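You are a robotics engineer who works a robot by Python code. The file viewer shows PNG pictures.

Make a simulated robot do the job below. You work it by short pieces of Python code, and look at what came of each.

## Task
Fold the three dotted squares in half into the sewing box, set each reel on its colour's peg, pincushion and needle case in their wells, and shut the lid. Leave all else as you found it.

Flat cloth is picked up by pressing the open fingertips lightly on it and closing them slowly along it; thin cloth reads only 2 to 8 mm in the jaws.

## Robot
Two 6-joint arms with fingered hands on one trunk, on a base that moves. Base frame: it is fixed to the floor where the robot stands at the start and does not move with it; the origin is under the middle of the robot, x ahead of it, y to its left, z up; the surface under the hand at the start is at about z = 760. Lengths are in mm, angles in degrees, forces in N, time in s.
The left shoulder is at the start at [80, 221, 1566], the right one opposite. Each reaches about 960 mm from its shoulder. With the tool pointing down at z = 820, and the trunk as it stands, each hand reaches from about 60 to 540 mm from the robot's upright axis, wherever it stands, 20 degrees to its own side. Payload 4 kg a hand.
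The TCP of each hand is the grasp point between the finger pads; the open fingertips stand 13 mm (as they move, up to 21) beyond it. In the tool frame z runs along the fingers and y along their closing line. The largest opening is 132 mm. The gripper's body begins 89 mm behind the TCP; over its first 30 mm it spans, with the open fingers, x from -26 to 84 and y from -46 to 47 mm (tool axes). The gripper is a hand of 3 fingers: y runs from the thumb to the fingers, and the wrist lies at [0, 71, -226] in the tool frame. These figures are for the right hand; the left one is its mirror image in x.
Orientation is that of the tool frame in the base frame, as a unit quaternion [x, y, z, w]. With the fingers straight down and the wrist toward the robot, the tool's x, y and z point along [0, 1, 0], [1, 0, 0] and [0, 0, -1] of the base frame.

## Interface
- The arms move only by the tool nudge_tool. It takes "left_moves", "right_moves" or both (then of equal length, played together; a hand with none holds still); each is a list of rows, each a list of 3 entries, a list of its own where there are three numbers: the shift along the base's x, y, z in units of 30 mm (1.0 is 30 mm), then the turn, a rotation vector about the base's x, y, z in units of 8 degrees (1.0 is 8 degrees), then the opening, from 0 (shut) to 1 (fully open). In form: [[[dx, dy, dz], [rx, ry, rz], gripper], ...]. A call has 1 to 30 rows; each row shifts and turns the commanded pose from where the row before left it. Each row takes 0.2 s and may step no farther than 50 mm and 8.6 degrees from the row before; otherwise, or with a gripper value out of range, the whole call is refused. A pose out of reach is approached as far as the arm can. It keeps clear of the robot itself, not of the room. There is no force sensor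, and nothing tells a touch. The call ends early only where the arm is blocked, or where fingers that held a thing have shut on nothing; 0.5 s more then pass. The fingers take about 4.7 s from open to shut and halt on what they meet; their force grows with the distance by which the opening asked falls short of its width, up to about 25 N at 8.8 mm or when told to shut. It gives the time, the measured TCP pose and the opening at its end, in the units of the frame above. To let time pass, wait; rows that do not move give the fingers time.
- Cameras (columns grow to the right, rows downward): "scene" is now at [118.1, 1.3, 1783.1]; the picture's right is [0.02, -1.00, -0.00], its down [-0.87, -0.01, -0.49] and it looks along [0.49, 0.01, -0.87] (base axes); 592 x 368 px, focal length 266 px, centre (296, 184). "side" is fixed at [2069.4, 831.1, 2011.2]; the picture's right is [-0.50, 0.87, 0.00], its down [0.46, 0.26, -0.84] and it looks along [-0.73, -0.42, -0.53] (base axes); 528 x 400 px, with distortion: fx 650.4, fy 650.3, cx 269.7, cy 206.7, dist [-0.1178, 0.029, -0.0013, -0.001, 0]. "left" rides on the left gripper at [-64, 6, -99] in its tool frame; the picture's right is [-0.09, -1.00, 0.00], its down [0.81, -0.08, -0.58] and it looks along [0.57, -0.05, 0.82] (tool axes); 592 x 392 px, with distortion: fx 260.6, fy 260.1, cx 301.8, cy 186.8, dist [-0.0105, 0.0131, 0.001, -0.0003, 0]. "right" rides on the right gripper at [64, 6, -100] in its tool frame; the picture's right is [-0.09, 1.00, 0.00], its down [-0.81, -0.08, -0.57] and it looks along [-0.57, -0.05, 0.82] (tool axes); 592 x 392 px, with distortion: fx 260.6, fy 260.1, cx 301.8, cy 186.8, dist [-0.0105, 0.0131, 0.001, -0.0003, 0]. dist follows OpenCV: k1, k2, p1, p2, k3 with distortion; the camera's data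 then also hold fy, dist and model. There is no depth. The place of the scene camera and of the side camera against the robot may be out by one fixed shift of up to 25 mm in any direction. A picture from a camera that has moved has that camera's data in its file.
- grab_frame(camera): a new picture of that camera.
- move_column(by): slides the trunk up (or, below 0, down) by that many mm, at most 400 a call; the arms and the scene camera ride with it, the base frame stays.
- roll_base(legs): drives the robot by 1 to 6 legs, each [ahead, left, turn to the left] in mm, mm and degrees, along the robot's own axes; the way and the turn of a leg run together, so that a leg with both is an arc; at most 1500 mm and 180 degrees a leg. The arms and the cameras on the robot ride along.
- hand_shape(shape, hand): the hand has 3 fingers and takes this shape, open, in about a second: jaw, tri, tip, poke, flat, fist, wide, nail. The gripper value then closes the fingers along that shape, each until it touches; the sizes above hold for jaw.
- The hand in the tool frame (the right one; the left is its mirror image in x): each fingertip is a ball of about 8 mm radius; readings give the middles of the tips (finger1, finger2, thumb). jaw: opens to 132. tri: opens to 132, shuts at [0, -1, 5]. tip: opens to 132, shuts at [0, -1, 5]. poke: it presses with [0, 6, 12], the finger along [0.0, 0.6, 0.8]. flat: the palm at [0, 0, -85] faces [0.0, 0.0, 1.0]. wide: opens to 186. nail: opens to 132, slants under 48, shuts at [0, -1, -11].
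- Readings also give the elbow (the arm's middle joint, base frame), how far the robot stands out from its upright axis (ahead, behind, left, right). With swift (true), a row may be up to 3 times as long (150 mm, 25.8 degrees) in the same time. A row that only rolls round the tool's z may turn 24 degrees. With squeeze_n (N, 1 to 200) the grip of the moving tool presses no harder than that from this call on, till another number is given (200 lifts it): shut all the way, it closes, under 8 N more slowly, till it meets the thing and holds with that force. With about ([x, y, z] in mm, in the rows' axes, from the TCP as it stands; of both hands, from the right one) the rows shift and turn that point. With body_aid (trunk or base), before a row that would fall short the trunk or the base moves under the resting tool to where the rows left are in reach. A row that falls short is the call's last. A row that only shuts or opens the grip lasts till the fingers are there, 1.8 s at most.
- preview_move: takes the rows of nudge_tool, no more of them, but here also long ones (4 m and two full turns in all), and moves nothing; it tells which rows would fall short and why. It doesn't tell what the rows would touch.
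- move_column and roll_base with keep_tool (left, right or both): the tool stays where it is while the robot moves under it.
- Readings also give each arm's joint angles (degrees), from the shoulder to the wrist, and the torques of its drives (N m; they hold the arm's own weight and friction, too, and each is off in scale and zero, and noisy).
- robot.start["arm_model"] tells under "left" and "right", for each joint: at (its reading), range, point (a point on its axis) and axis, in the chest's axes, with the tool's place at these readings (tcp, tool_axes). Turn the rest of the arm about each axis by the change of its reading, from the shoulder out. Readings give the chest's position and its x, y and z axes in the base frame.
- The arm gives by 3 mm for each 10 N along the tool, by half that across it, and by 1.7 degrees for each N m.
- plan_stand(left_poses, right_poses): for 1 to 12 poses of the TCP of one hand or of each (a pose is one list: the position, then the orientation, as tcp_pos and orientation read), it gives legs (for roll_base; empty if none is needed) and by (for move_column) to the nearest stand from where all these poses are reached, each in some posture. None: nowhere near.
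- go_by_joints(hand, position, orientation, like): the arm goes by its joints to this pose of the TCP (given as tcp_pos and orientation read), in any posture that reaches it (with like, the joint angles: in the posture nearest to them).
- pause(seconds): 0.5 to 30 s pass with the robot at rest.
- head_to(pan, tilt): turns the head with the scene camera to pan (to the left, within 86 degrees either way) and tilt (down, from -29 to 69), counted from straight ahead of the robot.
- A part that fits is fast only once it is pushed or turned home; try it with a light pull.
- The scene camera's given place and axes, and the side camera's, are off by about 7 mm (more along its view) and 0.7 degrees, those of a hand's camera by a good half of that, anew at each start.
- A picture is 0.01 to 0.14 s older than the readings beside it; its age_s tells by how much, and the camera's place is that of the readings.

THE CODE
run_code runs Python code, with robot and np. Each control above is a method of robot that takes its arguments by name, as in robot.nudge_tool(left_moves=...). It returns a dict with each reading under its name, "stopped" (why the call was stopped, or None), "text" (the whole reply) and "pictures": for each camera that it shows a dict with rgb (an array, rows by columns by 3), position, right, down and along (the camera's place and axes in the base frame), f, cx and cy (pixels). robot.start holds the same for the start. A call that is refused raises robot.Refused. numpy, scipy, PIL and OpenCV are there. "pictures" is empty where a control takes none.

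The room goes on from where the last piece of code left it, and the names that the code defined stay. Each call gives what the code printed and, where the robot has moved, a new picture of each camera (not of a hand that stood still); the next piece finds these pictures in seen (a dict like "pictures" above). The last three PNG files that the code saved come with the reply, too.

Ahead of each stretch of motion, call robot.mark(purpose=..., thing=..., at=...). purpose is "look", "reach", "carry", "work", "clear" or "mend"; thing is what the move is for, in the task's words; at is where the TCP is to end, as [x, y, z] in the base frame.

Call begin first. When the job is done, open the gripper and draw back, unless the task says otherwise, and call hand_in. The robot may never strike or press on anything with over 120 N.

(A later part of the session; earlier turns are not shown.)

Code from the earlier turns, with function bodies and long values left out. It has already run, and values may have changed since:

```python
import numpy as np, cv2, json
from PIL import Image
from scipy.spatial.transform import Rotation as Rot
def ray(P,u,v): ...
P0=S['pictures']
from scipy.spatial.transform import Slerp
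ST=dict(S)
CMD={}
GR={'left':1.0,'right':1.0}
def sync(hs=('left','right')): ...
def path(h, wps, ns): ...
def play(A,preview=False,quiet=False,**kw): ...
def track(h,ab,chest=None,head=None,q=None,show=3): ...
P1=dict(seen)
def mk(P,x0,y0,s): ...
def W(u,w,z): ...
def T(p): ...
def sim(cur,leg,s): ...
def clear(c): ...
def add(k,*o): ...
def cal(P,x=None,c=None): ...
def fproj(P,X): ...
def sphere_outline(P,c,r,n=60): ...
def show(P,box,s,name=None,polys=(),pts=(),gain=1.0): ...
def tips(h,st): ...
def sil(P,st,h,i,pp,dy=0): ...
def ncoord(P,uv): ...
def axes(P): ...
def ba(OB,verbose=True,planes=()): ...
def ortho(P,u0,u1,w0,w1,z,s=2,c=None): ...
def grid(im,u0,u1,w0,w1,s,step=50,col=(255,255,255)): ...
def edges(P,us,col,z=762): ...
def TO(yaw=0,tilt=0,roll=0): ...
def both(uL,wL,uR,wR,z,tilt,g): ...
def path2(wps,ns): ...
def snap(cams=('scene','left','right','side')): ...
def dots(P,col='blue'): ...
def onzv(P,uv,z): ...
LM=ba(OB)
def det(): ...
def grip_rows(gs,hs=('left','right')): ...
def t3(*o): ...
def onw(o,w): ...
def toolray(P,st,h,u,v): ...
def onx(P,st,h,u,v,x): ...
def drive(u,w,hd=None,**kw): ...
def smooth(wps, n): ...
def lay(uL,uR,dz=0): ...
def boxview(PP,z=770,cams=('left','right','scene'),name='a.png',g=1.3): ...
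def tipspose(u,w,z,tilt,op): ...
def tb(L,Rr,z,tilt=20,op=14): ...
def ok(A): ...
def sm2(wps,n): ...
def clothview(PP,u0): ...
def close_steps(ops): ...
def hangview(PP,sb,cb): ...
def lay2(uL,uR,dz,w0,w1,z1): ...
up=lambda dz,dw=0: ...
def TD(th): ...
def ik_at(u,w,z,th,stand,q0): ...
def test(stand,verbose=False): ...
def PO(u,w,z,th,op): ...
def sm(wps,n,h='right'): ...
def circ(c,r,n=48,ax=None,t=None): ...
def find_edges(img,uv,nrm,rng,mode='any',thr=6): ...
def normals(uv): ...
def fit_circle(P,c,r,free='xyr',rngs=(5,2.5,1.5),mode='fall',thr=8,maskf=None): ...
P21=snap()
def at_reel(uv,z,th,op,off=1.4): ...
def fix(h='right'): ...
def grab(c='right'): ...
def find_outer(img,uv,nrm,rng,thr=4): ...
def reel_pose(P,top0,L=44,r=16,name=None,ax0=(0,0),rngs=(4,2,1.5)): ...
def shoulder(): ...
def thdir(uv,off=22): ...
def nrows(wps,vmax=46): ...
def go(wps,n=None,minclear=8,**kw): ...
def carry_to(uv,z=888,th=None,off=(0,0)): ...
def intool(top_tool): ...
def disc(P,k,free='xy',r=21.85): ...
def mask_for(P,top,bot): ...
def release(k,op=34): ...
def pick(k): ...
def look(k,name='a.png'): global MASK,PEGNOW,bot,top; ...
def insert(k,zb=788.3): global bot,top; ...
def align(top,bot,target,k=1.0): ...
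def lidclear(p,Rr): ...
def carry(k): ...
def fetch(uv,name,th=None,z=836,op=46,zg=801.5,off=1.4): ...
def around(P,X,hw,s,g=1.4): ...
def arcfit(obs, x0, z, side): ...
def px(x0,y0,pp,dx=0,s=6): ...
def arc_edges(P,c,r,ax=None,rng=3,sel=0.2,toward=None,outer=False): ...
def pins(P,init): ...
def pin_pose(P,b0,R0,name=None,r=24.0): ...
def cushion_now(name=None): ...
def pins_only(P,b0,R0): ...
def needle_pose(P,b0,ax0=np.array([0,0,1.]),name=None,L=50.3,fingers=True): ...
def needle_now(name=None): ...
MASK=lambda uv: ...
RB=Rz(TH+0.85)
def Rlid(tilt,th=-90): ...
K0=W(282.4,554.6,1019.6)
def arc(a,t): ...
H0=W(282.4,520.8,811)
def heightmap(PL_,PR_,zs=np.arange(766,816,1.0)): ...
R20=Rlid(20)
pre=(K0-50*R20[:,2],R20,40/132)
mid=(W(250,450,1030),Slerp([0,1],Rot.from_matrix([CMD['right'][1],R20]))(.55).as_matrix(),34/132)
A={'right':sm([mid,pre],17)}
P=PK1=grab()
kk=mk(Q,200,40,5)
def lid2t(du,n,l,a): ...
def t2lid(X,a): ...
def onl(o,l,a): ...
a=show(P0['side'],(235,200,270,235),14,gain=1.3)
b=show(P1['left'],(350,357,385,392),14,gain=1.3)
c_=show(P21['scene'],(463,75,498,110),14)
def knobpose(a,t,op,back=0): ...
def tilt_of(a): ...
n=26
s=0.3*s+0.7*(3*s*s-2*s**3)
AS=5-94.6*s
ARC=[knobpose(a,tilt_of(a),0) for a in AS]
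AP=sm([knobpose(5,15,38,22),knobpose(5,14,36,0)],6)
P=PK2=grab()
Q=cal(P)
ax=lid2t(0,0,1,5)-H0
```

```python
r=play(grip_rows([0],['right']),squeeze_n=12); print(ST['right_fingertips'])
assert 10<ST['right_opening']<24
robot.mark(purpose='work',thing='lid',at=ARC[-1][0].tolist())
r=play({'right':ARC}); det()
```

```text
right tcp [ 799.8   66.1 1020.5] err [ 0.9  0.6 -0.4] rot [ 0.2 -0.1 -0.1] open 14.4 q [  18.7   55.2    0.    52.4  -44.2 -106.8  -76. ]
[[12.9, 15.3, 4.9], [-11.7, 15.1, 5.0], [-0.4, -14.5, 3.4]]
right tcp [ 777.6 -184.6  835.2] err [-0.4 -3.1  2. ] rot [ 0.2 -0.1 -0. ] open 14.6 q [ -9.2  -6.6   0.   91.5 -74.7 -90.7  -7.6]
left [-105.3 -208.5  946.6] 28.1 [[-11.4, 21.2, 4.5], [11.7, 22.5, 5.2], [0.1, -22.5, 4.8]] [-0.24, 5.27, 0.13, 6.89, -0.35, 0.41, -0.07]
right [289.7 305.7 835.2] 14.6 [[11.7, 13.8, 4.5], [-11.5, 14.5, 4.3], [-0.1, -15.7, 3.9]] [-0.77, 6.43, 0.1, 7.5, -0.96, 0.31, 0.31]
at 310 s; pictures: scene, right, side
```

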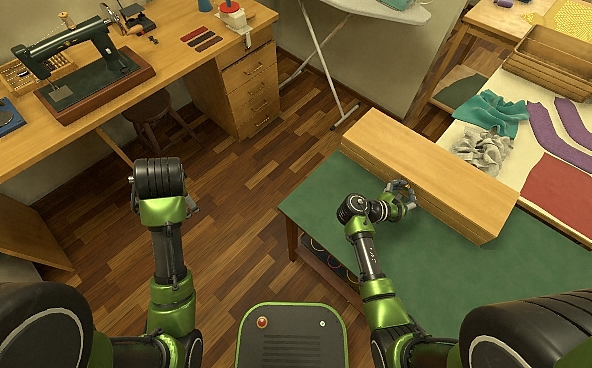

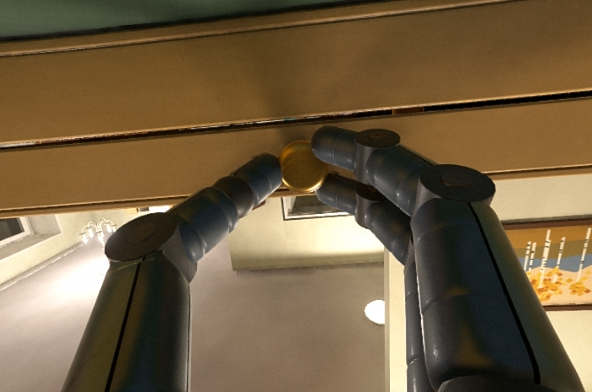

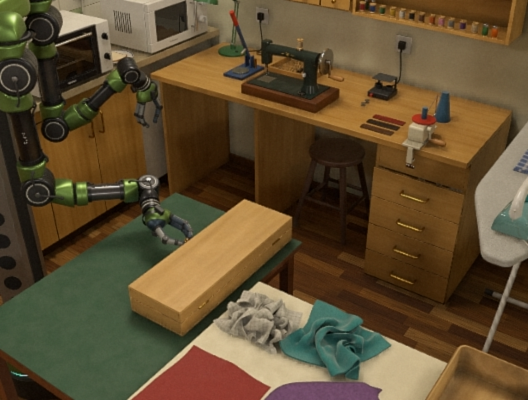

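```python
sync()
print(T(CMD['right'][0]), GR, {k:v for k,v in ST.items() if k not in ('pictures','text')})
P=grab('right')
show(P,(0,0,592,392),2,'a.png')
```

```text
[289.7 305.7 835.2] {'left': np.float64(0.21212121212121213), 'right': 0.0} {'stopped': None, 'clock': 310.3, 'left_tcp_pos': [333.5, -657.0, 946.6], 'left_orientation': [0.785, 0.62, 0.001, -0.001], 'left_opening': 28.1, 'left_shape': 'jaw', 'left_fingertips': [[-11.4, 21.2, 4.5], [11.7, 22.5, 5.2], [0.1, -22.5, 4.8]], 'left_joint angles': [2.3, -8.5, 0.0, 138.6, -23.4, -96.1, -151.6], 'left_joint torques': [-0.24, 5.27, 0.13, 6.89, -0.35, 0.41, -0.07], 'left_elbow': [581.0, -898.0, 981.0], 'right_tcp_pos': [777.6, -184.6, 835.2], 'right_orientation': [-0.554, 0.603, 0.388, 0.423], 'right_opening': 14.6, 'right_shape': 'jaw', 'right_fingertips': [[11.7, 13.8, 4.5], [-11.5, 14.5, 4.3], [-0.1, -15.7, 3.9]], 'right_joint angles': [-9.2, -6.6, 0.0, 91.5, -74.7, -90.7, -7.6], 'right_joint torques': [-0.77, 6.43, 0.1, 7.5, -0.96, 0.31, 0.31], 'right_elbow': [930.0, -627.0, 981.0], 'trunk travel left (down, up)': [-611.0, 229.0], 'robot x, y, heading': [797.5, -820.5, 126.1], 'stands out': [550.0, 290.0, 350.0, 390.0], 'chest position': [794.3, -817.2, 1357.8], 'chest axes': [[-0.5913, 0.8065, -0.0009], [-0.8065, -0.5913, -0.0002], [-0.0006, 0.0006, 1.0]], 'head pan, tilt': [1.0, 60.6], 'arm_model': {'left': {'at': [-0.02, 14.8, 0.0, 85.04, 0.01, -111.09, 0.02], 'range': [[-107.0, 107.0], [-66.0, 124.0], [0.0, 0.0], [2.0, 147.0], [-164.0, 164.0], [-115.0, 115.0], [-172.0, 172.0]], 'point': [[74.5, 220.9, 104.0], [74.8, 220.9, 0.4], [103.9, 220.9, -108.3], [208.5, 220.8, -352.0], [322.8, 220.8, -370.4], [551.9, 220.7, -329.9], [538.4, 220.7, -398.6]], 'axis': [[-0.0033, 0.0, 1.0], [-0.0003, -1.0, 0.0], [0.0, 0.0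, 0.0], [-0.0003, -1.0, 0.0], [-0.9847, 0.0003, -0.174], [-0.0003, -1.0, 0.0002], [0.1919, 0.0002, 0.9814]], 'slides': [False, False, False, False, False, False, False], 'tcp': [599.1, 220.7, -561.6], 'tool_axes': [[0.0, 1.0, -0.0002], [0.8752, 0.0001, 0.4838], [0.4838, -0.0002, -0.8752]]}, 'right': {'at': [0.63, 48.59, 0.0, 27.46, -0.59, -115.96, -0.8], 'range': [[-107.0, 107.0], [-66.0, 124.0], [0.0, 0.0], [2.0, 147.0], [-164.0, 164.0], [-115.0, 115.0], [-172.0, 172.0]], 'point': [[74.5, -220.8, 104.0], [74.8, -220.8, 0.4], [159.5, -221.7, -73.7], [381.9, -224.2, -218.2], [479.2, -225.3, -281.0], [705.0, -227.8, -336.4], [660.3, -227.9, -390.2]], 'axis': [[0.0033, 0.0, -1.0], [-0.0111, -0.9999, 0.0], [0.0, 0.0, 0.0], [-0.0111, -0.9999, 0.0], [0.9712, -0.0108, -0.2379], [-0.0086, -0.9999, 0.01], [-0.6392, -0.0022, -0.7691]], 'slides': [False, False, False, False, False, False, False], 'tcp': [635.4, -228.2, -562.3], 'tool_axes': [[-0.0022, 1.0, -0.001], [1.0, 0.0022, 0.0047], [0.0047, -0.001, -1.0]]}}, "left joints allow a turn about the tool's z of": [20.0, -40.0], "right joints allow a turn about the tool's z of": [180.0, -130.0], 'stopped in row 2 (right hand)': 'the held thing left the tool; the commanded pose is now the measured one', 'right hand out of reach, approached as far as the arm can': 'row 1', 'stopped in row 1 (right hand)': 'the held thing left the tool; the commanded pose is now the measured one', 'stopped in row 6 (right hand)': 'the held thing left the tool; the commanded pose is now the measured one', 'stopped in row 7 (left hand)': 'the held thing left the tool; the commanded pose is now the measured one'}
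at 310 s; pictures: a.png
```

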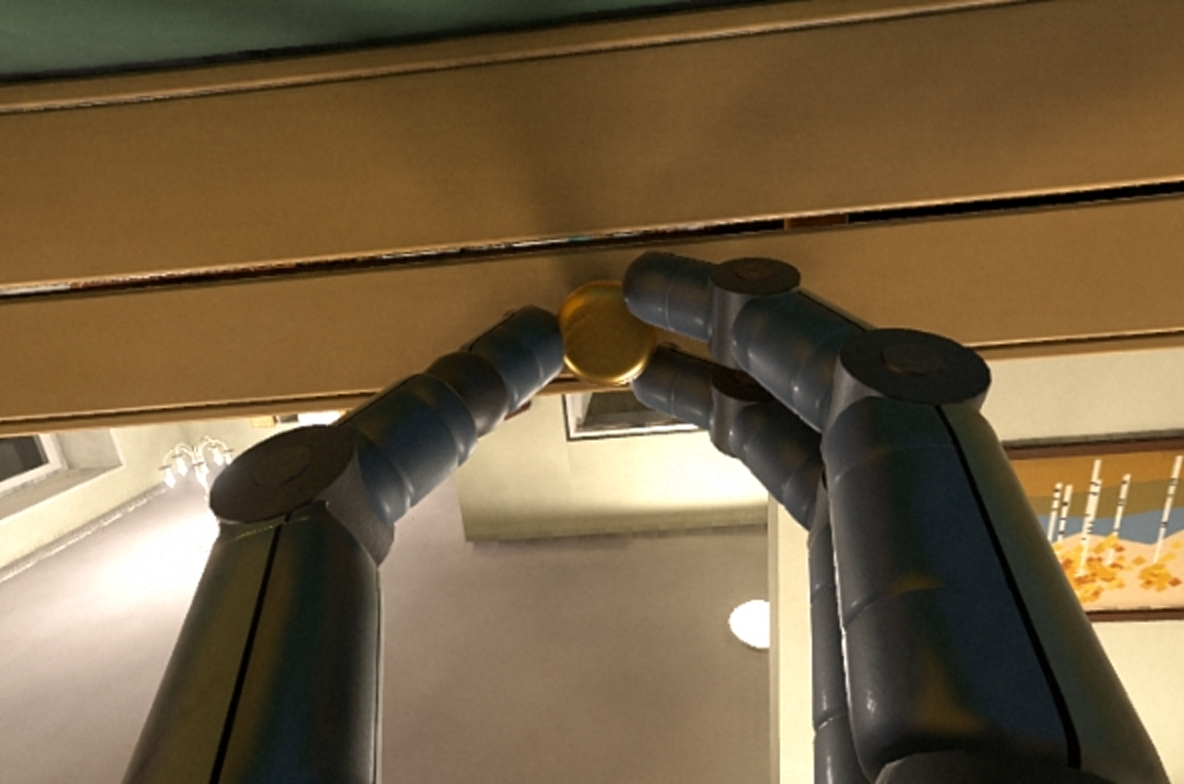

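```python
tgt=CMD['right'][0]-np.array([0,0,3.2])
robot.mark(purpose='work',thing='lid',at=[float(x) for x in tgt])
r=play({'right':path('right',[(tgt,None,0)],[2])})
print(T(ST['right_tcp_pos']),ST['right_opening'],ST['right_joint torques'])
P=grab('right')
show(P,(0,0,592,392),2,'a.png')
```

```text
right tcp [ 777.7 -184.6  832.9] err [0.1 0.  0.9] rot [0. 0. 0.] open 14.6 q [ -9.2  -6.6   0.   91.  -74.7 -90.5  -7.2]
[289.8 305.7 832.9] 14.6 [-0.29, 7.11, 0.27, 7.78, -0.57, 0.4, 0.27]
at 311 s; pictures: scene, side, a.png
```

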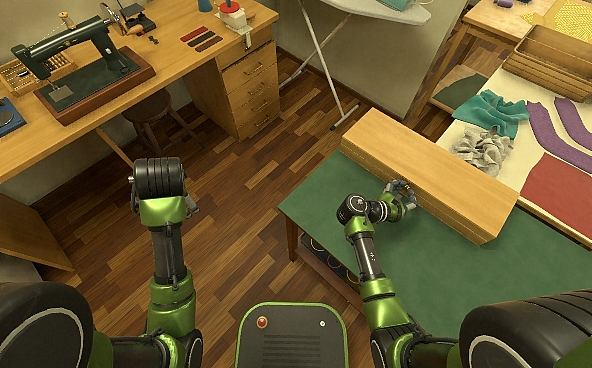

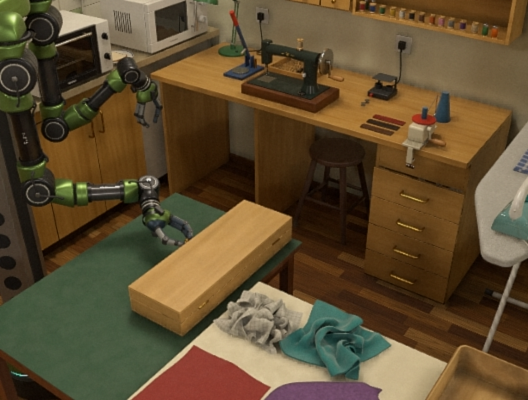

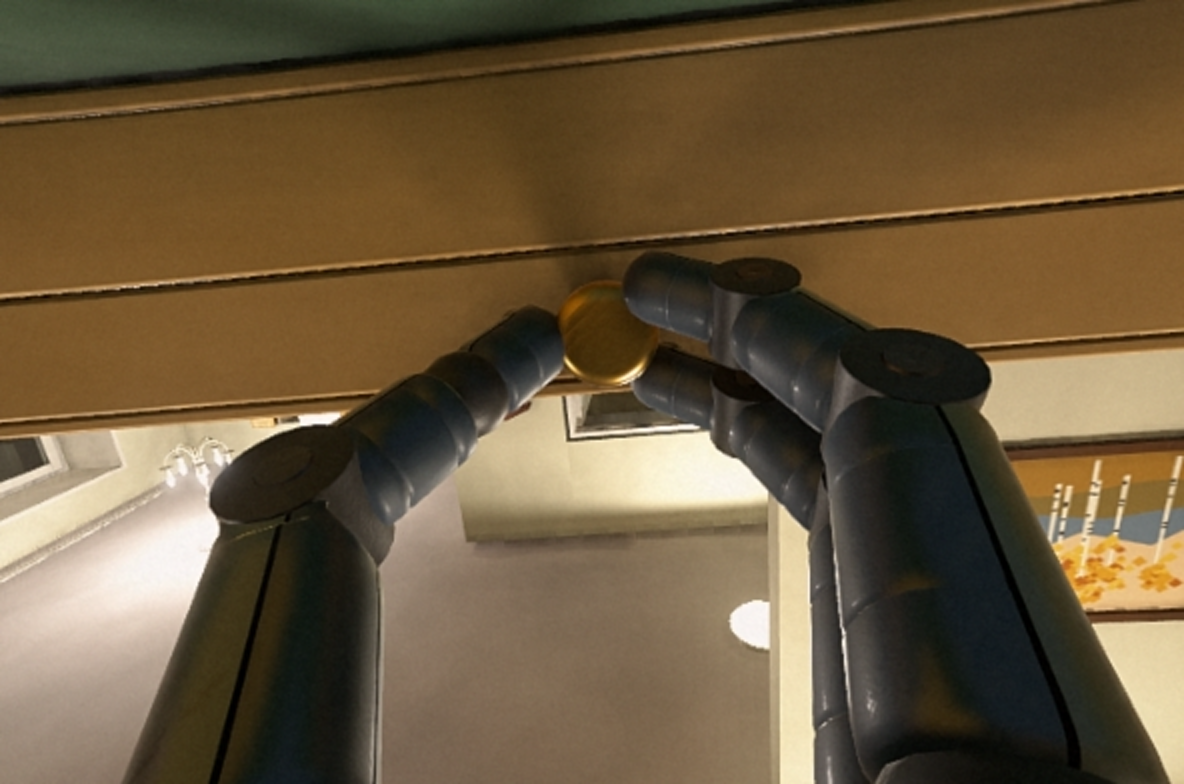

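```python
p0,R0=CMD['right']; z=R0[:,2]
p1=p0-z*35
p2=p0-z*85+np.array([0,0,45.])
A0=[(p0,R0,36/132)]
GRs=GR['right']; GR['right']=36/132
A1=sm([(p1,R0,48/132),(p2,R0,90/132)],8)
GR['right']=GRs
print([ (np.round(T(a[0])),round(a[2]*132)) for a in A1])
if ok({'right':A1}):
    robot.mark(purpose='clear',thing='lid',at=[float(x) for x in p2])
    play({'right':A0})
    print(ST['right_opening'])
    if ST['right_opening']>30:
        play({'right':A1})
P=grab('right'); show(P,(0,0,592,392),2,'a.png')
```

```text
[(array([290., 296., 834.]), 39), (array([290., 283., 839.]), 44), (array([290., 270., 846.]), 50), (array([290., 257., 856.]), 60), (array([291., 246., 868.]), 69), (array([291., 236., 882.]), 78), (array([291., 230., 896.]), 85), (array([291., 226., 906.]), 90)]
right tcp [ 778.1 -182.2  830.5] err [ 0.5  2.4 -1.5] rot [0. 0. 0.] open 35.6 q [ -8.9  -6.4   0.   90.5 -74.7 -90.1  -6.9]
35.6
right tcp [ 770.8 -261.7  904.8] err [ 0.   2.5 -1.2] rot [ 0. -0.  0.] open 90.7 q [ -21.2  -14.3    0.   110.2  -75.8 -105.1  -15.2]
at 315 s; pictures: scene, right, side, a.png
```

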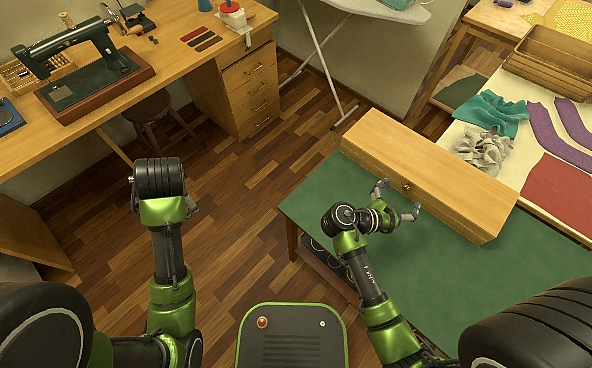

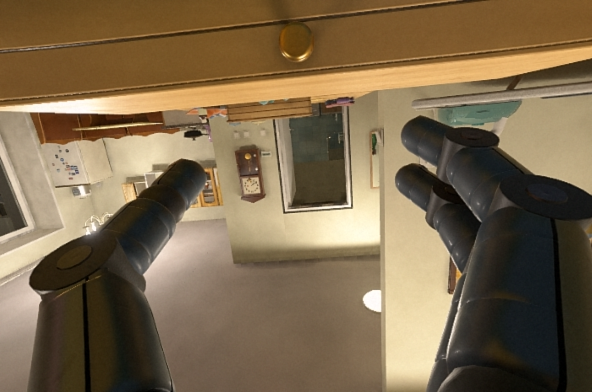

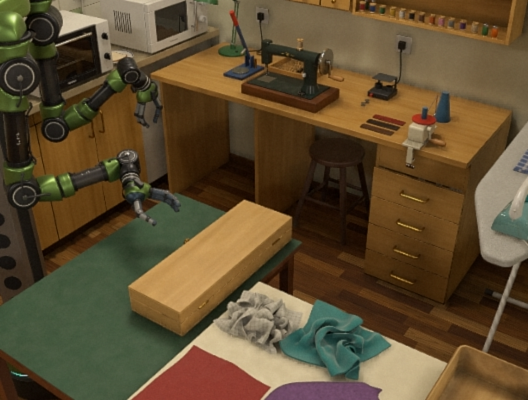

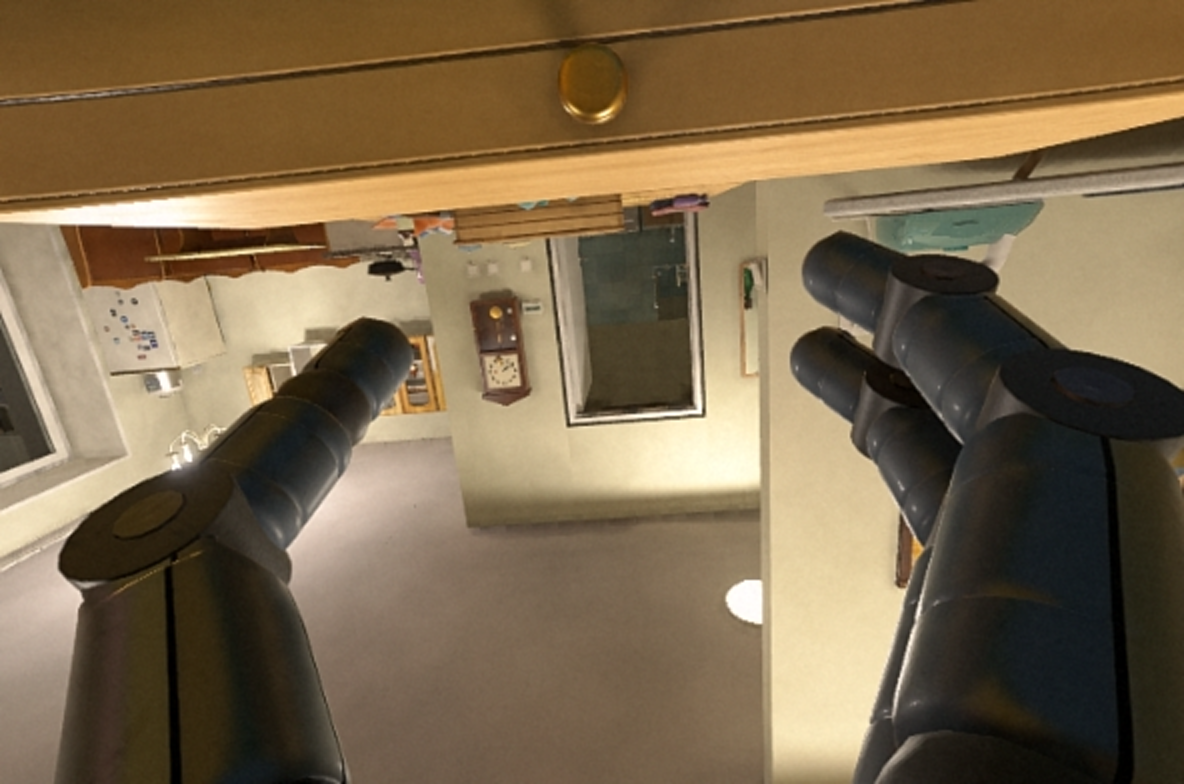

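```python
show(grab('side'),(0,150,400,400),3,'a.png')
show(robot.start['pictures']['side'],(0,150,400,400),3,'b.png')
show(grab('scene'),(270,80,592,300),4,'c.png')
```

```text
at 315 s; pictures: a.png, b.png, c.png
```

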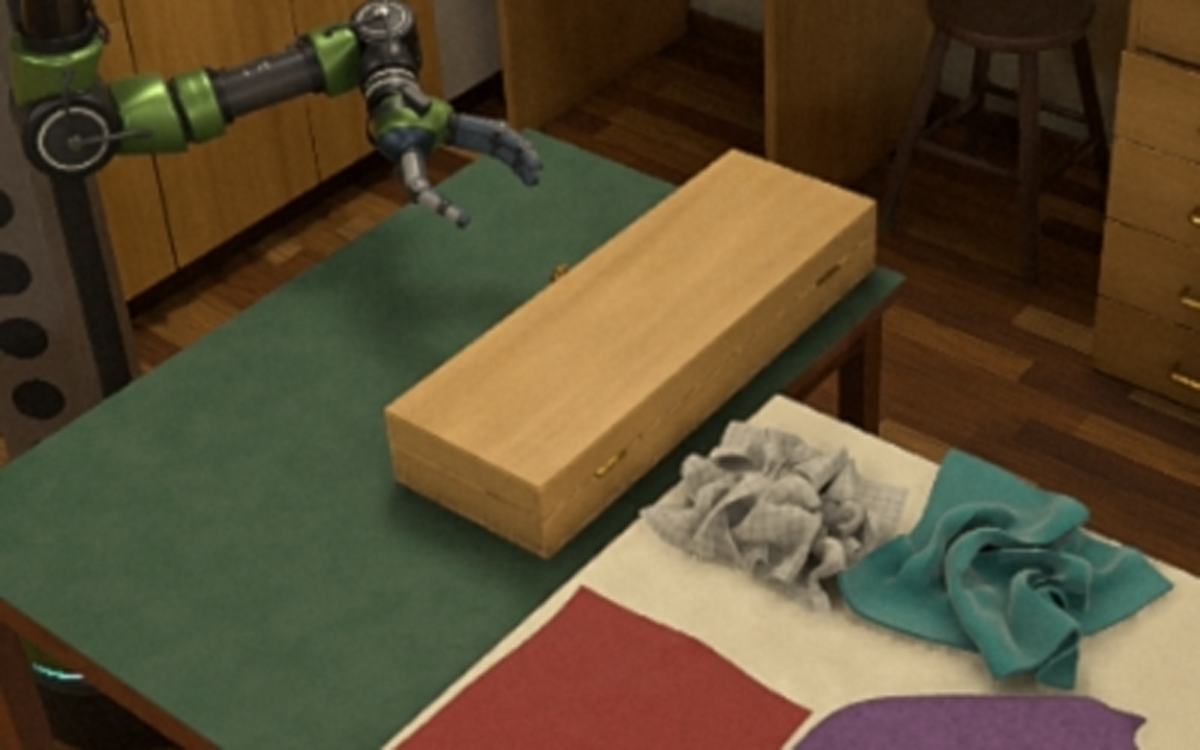

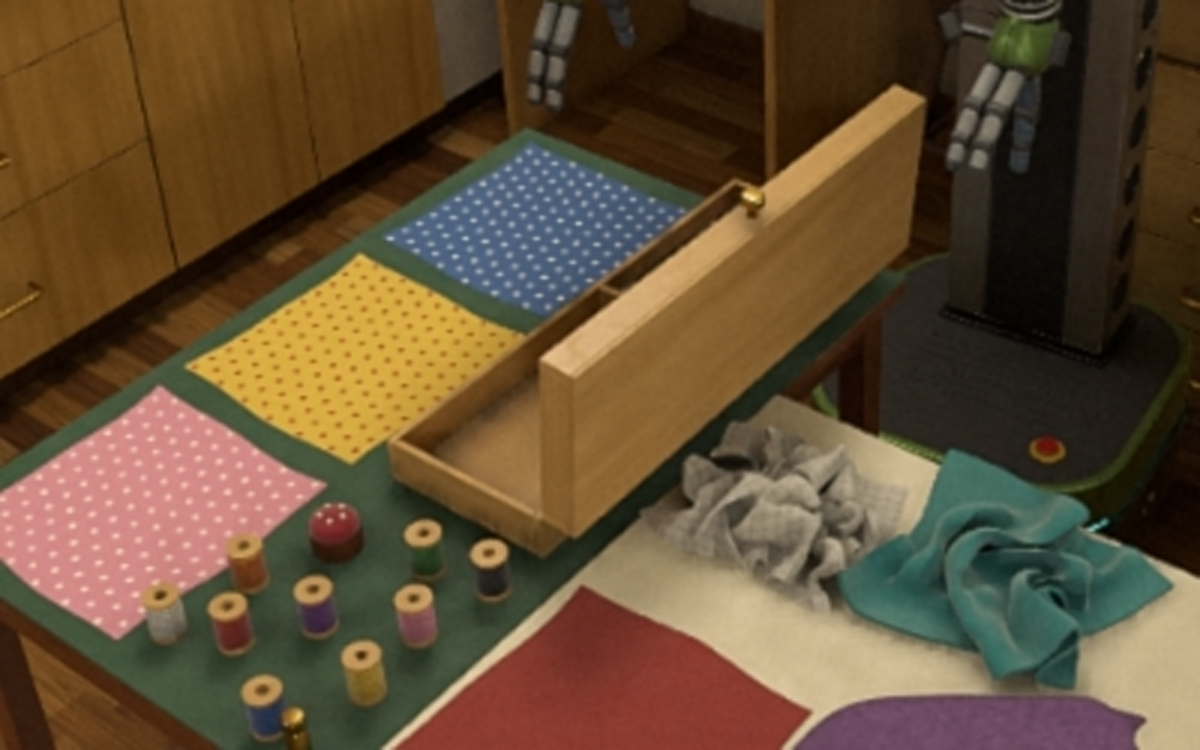

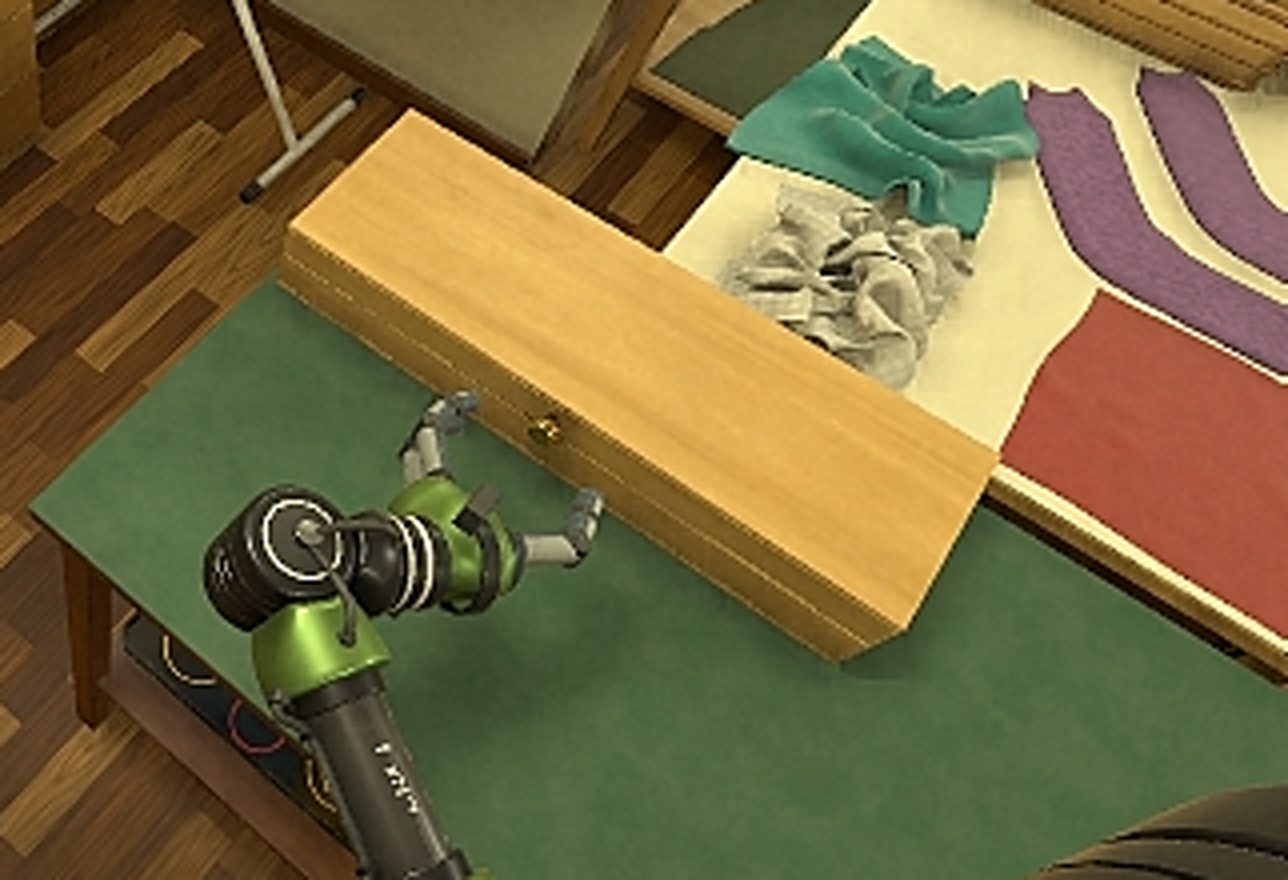

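Request:
hand_in()

```text
Handed in.
```

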